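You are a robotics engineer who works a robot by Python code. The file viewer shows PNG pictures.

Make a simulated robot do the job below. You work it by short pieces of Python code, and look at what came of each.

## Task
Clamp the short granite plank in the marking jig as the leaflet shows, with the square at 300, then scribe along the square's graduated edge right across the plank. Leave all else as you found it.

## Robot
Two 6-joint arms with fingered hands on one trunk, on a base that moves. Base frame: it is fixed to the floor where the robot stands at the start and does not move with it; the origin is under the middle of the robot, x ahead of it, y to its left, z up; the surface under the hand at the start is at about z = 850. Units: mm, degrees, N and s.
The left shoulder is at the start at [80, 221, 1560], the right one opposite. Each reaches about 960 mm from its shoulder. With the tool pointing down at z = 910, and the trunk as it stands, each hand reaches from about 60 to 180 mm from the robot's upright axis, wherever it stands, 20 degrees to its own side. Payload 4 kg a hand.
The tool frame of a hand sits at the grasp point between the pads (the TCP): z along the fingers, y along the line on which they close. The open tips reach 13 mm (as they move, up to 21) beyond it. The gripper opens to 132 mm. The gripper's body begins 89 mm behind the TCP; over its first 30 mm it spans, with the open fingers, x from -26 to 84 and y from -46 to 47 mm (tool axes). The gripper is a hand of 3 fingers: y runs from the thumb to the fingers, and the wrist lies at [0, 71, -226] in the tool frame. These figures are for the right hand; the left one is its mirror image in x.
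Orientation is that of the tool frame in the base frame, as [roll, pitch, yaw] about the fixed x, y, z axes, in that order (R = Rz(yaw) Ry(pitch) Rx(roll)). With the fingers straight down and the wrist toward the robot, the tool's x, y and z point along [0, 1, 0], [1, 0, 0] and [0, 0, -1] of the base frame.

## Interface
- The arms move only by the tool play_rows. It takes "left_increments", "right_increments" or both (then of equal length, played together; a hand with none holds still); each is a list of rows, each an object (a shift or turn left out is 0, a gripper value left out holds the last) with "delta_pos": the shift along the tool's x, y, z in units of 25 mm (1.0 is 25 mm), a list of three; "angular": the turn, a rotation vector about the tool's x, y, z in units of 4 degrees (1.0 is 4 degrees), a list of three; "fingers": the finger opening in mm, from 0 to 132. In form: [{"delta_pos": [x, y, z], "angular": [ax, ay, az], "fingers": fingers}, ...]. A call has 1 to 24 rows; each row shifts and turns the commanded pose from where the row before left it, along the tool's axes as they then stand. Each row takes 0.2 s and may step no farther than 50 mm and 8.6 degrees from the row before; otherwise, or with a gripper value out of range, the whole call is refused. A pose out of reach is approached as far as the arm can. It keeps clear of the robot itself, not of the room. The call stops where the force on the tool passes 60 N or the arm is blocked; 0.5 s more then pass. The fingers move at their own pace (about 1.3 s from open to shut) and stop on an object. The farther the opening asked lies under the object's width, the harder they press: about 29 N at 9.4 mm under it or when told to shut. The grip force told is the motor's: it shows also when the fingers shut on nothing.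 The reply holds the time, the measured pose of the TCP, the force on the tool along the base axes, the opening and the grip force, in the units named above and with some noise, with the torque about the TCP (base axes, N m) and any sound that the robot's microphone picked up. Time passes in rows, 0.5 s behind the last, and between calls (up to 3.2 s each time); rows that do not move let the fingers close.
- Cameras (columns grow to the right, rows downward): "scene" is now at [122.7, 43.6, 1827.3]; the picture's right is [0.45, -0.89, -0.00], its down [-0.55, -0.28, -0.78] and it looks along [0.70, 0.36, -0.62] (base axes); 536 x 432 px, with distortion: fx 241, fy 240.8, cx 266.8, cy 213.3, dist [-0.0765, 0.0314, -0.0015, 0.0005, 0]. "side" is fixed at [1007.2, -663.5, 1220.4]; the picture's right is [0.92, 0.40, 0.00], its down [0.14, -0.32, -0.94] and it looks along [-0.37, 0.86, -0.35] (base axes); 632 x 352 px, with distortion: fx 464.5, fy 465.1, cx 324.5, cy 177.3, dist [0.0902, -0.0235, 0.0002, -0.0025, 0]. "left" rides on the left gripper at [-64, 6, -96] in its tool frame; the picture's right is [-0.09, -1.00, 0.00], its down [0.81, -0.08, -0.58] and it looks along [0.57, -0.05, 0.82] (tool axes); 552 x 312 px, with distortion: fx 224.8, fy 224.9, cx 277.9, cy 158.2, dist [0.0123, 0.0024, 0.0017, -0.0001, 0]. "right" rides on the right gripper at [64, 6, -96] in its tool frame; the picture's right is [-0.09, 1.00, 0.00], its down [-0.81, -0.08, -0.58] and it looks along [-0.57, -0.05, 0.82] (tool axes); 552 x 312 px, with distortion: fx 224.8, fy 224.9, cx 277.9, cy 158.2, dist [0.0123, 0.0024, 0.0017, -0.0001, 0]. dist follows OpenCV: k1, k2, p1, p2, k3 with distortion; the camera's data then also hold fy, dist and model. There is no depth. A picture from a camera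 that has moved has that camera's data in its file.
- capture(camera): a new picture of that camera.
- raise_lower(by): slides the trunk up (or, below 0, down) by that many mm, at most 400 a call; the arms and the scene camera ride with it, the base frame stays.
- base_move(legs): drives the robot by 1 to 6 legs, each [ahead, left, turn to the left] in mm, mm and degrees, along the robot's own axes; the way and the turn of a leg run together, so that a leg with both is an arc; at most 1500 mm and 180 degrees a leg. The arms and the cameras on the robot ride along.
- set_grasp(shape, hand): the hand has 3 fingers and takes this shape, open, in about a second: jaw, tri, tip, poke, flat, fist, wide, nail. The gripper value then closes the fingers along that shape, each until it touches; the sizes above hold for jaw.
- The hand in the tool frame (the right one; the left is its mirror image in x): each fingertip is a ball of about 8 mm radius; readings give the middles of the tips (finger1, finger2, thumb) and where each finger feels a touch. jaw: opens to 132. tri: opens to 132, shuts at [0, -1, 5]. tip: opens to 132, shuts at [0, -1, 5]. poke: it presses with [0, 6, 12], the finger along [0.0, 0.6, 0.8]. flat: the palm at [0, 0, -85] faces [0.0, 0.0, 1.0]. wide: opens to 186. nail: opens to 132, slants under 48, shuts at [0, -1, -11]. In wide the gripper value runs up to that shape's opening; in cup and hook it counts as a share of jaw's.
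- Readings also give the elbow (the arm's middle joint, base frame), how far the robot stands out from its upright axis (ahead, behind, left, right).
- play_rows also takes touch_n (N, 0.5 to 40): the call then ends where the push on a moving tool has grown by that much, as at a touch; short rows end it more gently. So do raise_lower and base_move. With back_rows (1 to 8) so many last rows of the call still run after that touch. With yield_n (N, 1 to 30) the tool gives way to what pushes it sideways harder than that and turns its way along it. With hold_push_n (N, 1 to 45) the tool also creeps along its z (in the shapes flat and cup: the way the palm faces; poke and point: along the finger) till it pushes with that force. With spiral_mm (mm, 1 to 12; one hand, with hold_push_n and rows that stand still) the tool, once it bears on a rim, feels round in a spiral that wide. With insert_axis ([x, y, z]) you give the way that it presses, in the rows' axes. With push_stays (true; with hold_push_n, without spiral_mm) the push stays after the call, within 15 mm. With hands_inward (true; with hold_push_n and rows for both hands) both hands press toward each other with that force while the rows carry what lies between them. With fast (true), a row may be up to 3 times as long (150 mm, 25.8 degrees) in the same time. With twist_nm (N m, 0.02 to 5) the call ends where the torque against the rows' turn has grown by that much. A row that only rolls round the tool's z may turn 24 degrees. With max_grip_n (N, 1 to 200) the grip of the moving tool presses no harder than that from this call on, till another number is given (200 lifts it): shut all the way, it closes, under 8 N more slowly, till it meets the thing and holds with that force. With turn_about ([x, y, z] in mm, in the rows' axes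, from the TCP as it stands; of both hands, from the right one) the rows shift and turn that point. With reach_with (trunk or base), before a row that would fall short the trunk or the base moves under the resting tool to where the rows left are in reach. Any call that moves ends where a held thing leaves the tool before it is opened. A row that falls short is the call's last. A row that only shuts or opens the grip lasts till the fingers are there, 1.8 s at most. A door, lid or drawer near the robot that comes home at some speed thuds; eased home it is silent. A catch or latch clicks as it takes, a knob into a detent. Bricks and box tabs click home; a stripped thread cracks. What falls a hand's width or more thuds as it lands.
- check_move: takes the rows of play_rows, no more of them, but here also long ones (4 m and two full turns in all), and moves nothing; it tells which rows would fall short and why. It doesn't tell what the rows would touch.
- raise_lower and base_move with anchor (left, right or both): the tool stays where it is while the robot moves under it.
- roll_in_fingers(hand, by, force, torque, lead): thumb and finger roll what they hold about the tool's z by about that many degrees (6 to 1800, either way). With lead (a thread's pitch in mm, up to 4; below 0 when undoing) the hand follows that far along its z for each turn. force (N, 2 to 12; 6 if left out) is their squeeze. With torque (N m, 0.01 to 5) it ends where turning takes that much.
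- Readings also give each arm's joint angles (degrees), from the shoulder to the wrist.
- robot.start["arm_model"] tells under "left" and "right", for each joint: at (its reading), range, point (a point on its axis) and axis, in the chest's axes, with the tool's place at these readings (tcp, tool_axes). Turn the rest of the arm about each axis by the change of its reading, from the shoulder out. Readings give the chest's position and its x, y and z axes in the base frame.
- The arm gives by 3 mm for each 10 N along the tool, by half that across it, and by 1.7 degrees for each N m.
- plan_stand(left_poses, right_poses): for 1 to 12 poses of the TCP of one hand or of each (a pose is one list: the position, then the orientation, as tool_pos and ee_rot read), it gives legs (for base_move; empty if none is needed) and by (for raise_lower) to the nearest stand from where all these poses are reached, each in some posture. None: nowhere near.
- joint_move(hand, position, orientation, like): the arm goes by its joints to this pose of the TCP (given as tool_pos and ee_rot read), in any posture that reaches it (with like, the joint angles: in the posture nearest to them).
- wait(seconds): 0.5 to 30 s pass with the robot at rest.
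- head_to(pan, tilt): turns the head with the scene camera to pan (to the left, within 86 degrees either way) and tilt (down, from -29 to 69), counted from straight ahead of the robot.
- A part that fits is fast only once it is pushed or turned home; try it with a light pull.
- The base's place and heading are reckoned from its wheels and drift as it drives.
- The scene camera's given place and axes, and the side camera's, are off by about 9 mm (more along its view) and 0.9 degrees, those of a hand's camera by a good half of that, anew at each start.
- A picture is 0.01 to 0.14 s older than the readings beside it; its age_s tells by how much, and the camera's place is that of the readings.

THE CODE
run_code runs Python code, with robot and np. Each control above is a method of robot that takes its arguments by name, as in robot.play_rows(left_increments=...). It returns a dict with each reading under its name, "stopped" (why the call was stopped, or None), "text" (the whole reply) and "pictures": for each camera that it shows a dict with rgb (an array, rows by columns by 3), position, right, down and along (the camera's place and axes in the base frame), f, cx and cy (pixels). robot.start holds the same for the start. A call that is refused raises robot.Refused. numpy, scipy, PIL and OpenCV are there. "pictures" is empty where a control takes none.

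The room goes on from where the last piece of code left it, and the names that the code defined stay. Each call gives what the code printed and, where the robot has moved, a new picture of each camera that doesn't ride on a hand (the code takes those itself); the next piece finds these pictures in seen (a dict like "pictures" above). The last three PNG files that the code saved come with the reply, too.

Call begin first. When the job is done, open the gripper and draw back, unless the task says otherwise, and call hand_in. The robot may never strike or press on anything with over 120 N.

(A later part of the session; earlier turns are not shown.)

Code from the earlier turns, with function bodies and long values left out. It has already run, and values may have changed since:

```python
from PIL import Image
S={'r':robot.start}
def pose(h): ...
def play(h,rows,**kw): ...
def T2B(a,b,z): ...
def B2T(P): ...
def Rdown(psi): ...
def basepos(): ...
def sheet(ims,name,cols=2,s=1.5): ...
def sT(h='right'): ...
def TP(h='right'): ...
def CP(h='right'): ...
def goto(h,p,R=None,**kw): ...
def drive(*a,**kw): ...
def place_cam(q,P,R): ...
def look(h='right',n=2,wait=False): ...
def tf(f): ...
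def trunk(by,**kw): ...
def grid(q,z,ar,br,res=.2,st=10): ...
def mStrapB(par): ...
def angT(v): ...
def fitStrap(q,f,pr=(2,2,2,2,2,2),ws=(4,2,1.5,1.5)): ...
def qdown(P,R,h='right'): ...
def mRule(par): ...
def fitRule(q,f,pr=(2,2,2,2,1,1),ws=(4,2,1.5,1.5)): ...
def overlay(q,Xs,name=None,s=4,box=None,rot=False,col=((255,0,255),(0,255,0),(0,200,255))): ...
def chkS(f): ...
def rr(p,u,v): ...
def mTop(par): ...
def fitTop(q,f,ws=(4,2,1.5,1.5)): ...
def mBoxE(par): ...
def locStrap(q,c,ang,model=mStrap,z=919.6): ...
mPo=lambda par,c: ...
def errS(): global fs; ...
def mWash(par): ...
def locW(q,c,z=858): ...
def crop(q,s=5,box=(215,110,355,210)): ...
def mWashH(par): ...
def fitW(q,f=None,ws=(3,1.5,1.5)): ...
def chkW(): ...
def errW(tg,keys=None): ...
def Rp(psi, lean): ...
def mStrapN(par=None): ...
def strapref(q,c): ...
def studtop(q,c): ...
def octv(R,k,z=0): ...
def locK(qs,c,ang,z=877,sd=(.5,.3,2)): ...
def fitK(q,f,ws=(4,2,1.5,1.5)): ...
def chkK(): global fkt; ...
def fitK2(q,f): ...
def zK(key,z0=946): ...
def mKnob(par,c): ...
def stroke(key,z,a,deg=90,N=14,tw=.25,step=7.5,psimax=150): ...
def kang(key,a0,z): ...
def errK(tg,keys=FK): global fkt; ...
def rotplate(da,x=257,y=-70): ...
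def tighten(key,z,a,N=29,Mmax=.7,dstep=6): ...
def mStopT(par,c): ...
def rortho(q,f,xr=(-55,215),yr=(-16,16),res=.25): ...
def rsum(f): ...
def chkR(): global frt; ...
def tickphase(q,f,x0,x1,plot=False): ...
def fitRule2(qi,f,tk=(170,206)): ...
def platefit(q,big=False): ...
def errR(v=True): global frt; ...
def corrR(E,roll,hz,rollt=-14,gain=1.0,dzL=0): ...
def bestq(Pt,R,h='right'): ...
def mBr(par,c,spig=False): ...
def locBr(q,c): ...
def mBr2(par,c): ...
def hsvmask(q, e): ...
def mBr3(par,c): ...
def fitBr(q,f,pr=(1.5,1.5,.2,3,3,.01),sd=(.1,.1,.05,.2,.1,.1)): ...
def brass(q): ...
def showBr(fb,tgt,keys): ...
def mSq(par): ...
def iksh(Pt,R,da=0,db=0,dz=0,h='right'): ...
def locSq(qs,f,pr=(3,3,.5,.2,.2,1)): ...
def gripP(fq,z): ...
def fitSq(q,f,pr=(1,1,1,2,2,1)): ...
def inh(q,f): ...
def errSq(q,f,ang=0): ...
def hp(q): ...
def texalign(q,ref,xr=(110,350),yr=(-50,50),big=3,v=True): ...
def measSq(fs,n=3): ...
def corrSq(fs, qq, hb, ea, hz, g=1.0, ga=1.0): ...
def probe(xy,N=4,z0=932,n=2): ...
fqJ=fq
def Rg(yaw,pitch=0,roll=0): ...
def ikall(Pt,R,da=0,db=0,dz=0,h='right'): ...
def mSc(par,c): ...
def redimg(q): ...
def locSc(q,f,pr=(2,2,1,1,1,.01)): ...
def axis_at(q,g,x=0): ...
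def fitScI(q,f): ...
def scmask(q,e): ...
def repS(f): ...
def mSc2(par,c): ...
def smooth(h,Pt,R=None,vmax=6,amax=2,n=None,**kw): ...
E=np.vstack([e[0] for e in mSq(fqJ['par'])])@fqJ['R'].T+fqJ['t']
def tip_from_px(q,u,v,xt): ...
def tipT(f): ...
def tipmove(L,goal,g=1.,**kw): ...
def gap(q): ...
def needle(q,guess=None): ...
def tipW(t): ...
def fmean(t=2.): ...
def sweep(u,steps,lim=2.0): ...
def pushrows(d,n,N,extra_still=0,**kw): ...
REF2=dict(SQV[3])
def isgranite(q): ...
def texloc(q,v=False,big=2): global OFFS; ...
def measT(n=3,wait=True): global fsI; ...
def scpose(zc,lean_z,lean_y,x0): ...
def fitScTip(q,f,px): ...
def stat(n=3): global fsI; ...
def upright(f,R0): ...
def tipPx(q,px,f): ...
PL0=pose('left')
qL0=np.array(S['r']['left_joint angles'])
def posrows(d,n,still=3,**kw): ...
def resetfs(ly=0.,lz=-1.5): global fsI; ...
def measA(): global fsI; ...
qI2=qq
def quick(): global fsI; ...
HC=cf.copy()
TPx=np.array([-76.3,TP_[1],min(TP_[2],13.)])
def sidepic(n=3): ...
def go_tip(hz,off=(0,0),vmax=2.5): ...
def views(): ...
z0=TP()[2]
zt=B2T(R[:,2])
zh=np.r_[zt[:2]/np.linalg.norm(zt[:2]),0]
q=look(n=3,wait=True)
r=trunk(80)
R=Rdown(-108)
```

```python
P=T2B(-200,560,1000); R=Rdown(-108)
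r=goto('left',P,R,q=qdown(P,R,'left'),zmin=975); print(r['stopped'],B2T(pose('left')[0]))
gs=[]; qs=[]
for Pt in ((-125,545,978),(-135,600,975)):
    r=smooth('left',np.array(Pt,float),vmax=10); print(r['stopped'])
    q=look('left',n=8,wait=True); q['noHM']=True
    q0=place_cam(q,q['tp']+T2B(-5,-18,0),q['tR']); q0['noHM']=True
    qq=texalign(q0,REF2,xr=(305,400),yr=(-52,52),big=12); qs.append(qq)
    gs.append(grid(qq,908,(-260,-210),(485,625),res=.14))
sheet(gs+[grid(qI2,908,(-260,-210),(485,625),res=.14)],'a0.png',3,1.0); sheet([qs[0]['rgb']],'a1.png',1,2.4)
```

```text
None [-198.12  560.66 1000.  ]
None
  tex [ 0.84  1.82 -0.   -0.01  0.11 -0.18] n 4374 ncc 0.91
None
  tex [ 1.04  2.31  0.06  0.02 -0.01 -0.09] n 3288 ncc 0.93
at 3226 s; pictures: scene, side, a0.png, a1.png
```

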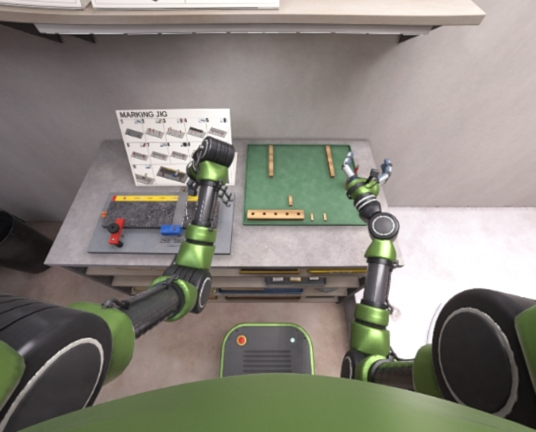

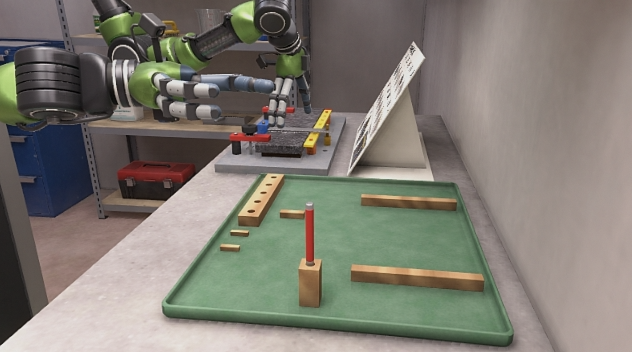

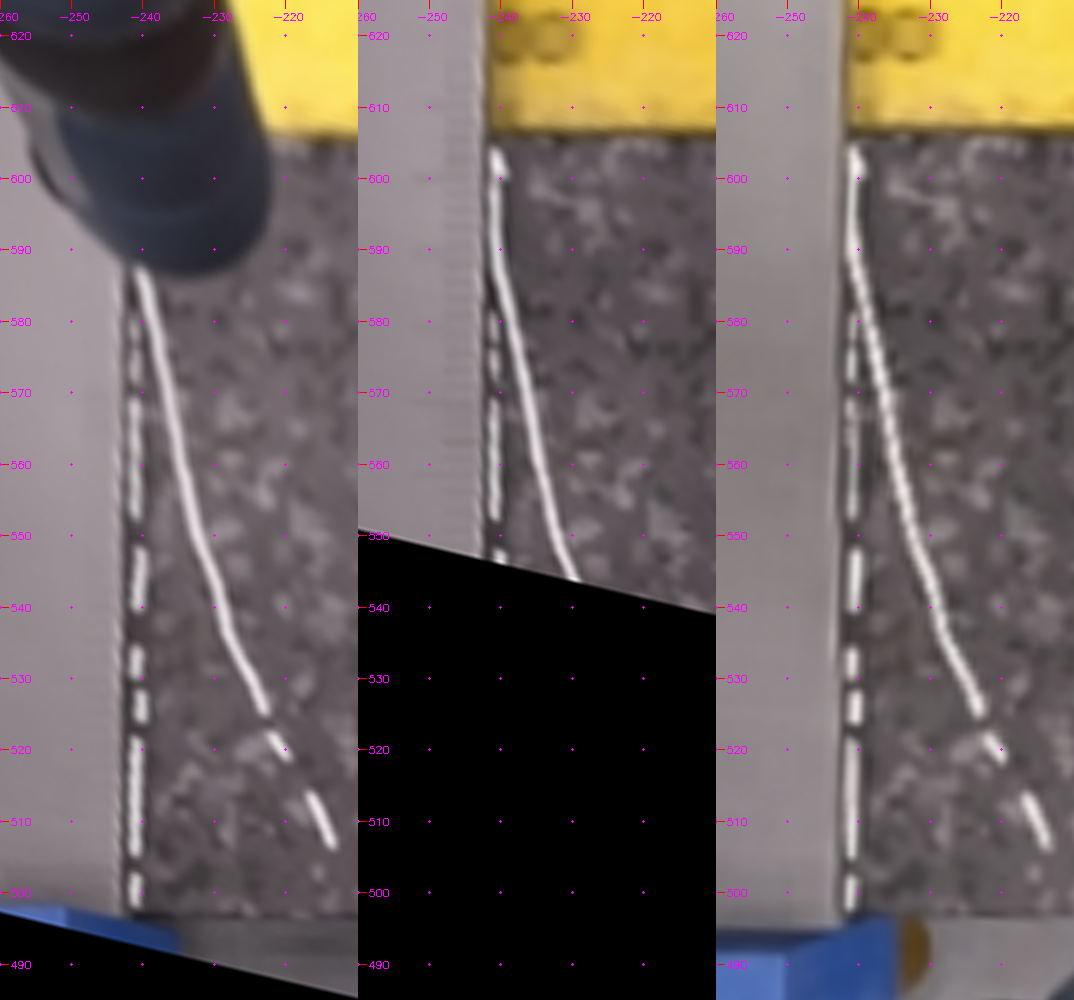

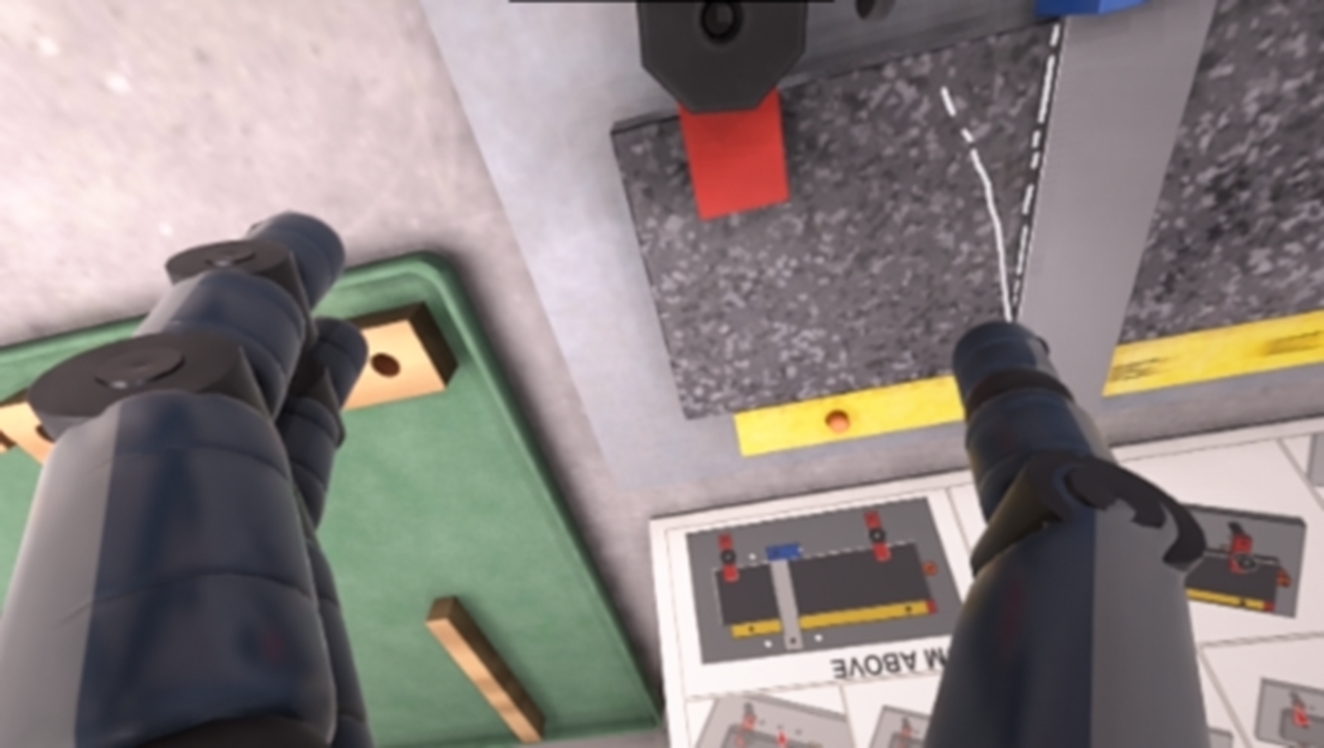

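```python
print(tf(fqJ))
r=smooth('left',np.array([-260,535,1030.]),vmax=12); print(r['stopped'])
q=look('left',n=6,wait=True); q['noHM']=True
q0=place_cam(q,q['tp']+T2B(-4,-16,0),q['tR']); q0['noHM']=True
qq=texalign(q0,REF2,xr=(305,400),yr=(-52,52),big=5)
overlay(qq,[E],'a0.png',s=2,box=(0,0,552,312))
try:
    g=locSq(qq,fqJ); print(tf(g),g['med'],g['inl'])
except Exception as e: print('fit',e)
s=sidepic(4); Image.fromarray(s[95:180,205:355].astype(np.uint8)).resize((1350,765),Image.LANCZOS).save('a1.png')
```

```text
[-258.5   481.58  922.19]
None
  tex [ 0.09 -0.06  0.   -0.02 -0.1  -0.04] n 2114 ncc 0.77
sq [-259.28  481.43  922.2 ] 89.83 [ 14.29  18.    49.79  10.17  17.97 183.87 168.13   4.3    4.32] 0.13 0.87
[-259.28  481.43  922.2 ] 0.12760229645896703 0.8666666666666667
at 3230 s; pictures: scene, side, a0.png, a1.png
```

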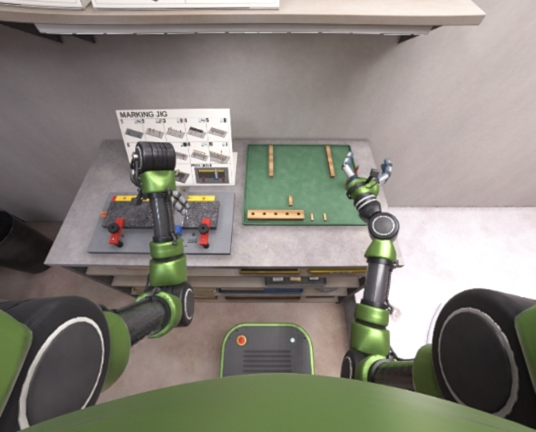

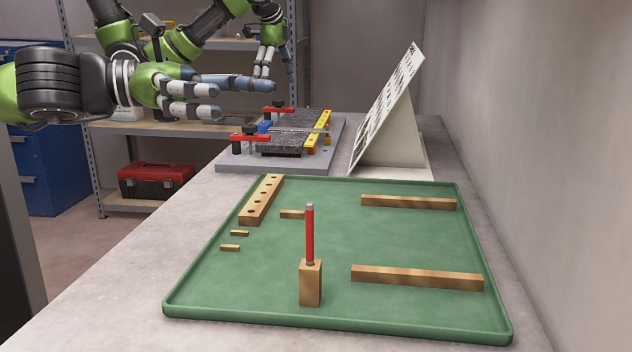

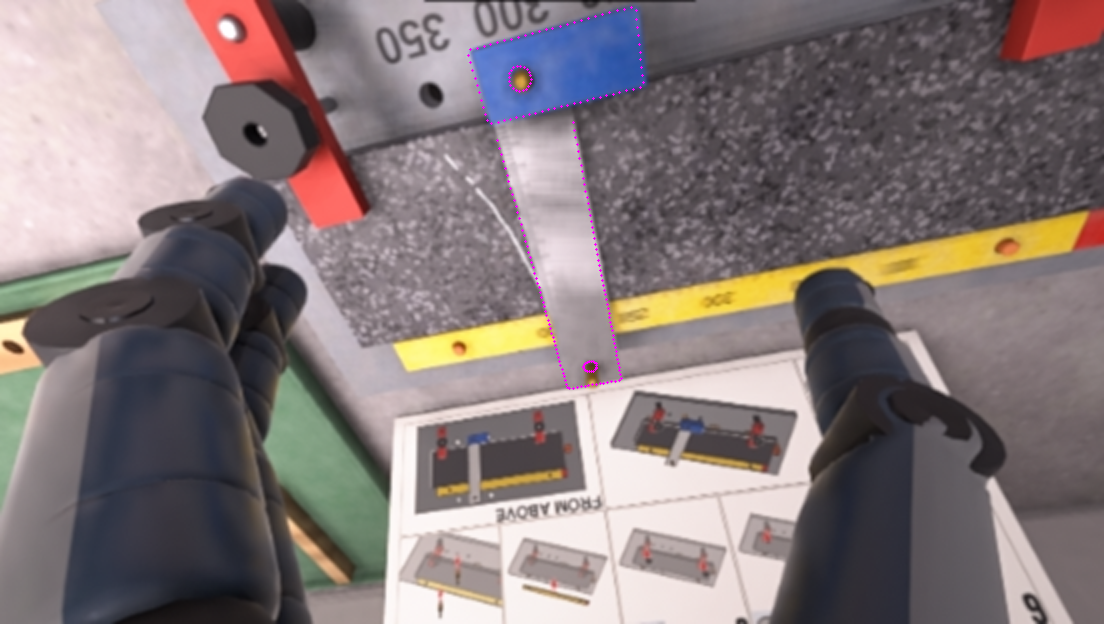

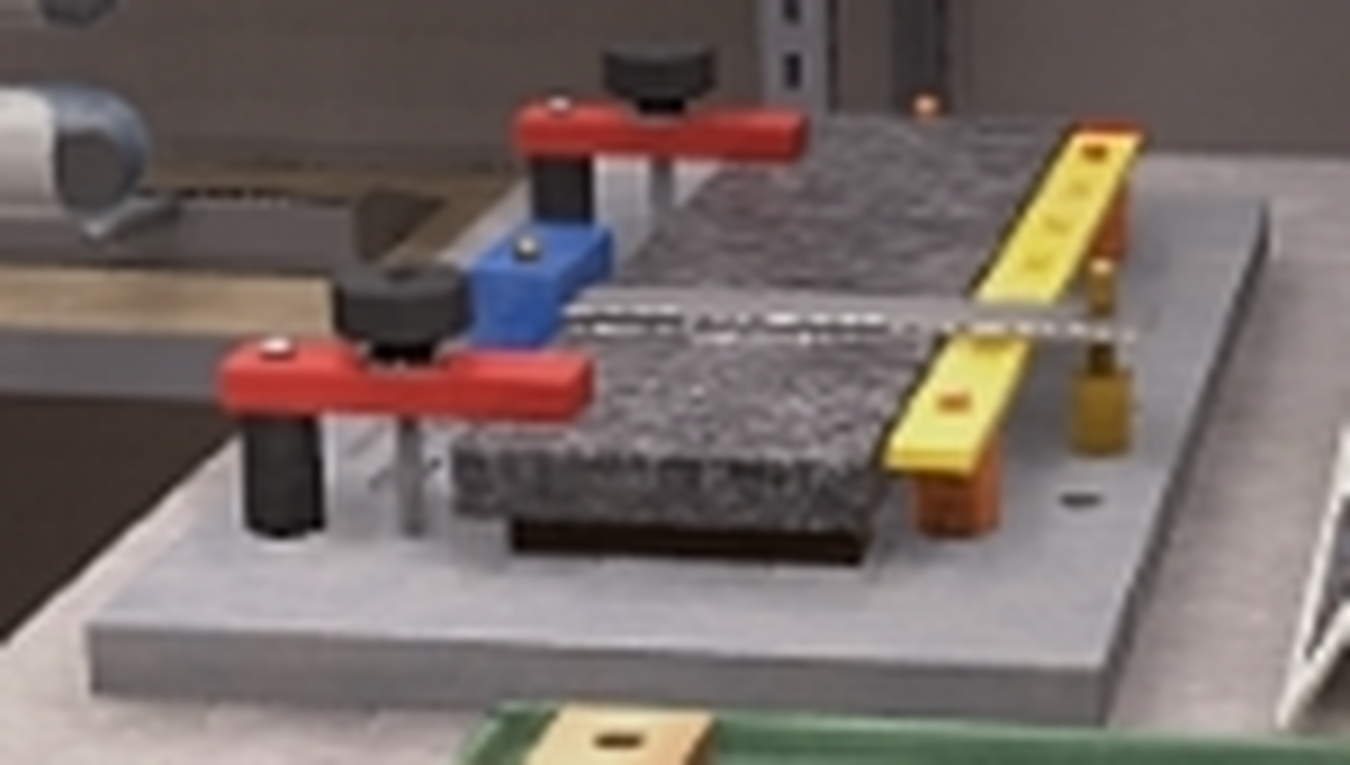

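```python
r=smooth('left',np.array([-260,535,1070.]),vmax=12)
r=goto('left',PL0[0],PL0[1],q=qL0,zmin=1000); print(r['stopped'],r['left_joint angles'],r['left_grip_width'],r['right_grip_width'])
r=drive(0,-180); print(r['stopped'],basepos(),r['left_grip_width'],r['right_grip_width'])
r=robot.wait(seconds=2); print(r['text'][:300])
```

```text
None [20.8, -5.5, 0.0, 132.3, -28.2, -45.4, -61.3] 130.8 90.0
base [  -3.1 -183.4    0.3] None []
None (np.float64(-3.107462427154848), np.float64(-183.3686005761723), np.float64(0.3000000000000007)) 130.8 90.0
time_s: 3239.1
left_tool_pos: [268.9, 500.6, 1225.5]
left_ee_rot: [87.5, -82.1, 110.1]
left_force: [-1.2, 0.3, 0.3]
left_mean force: [-0.01, -0.15, -0.05]
left_torque: [0.01, 0.0, 0.03]
left_grip_width: 130.8
left_grip_force: 0.1
left_shape: jaw
left_fingertips: [[-11.9, 74.5, 5.4], [11.6, 73.3, 5.4
at 3239 s; pictures: scene, side
```

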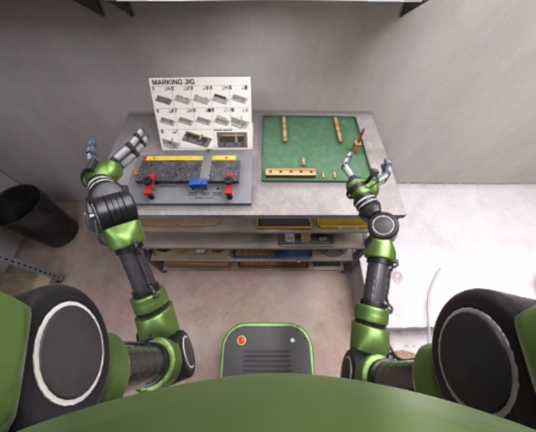

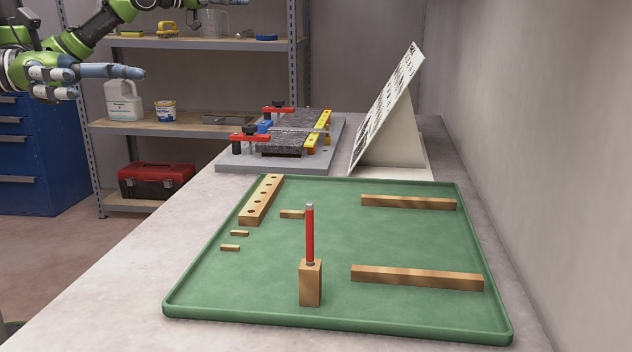

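Request:
hand_in()

```text
Handed in.
```

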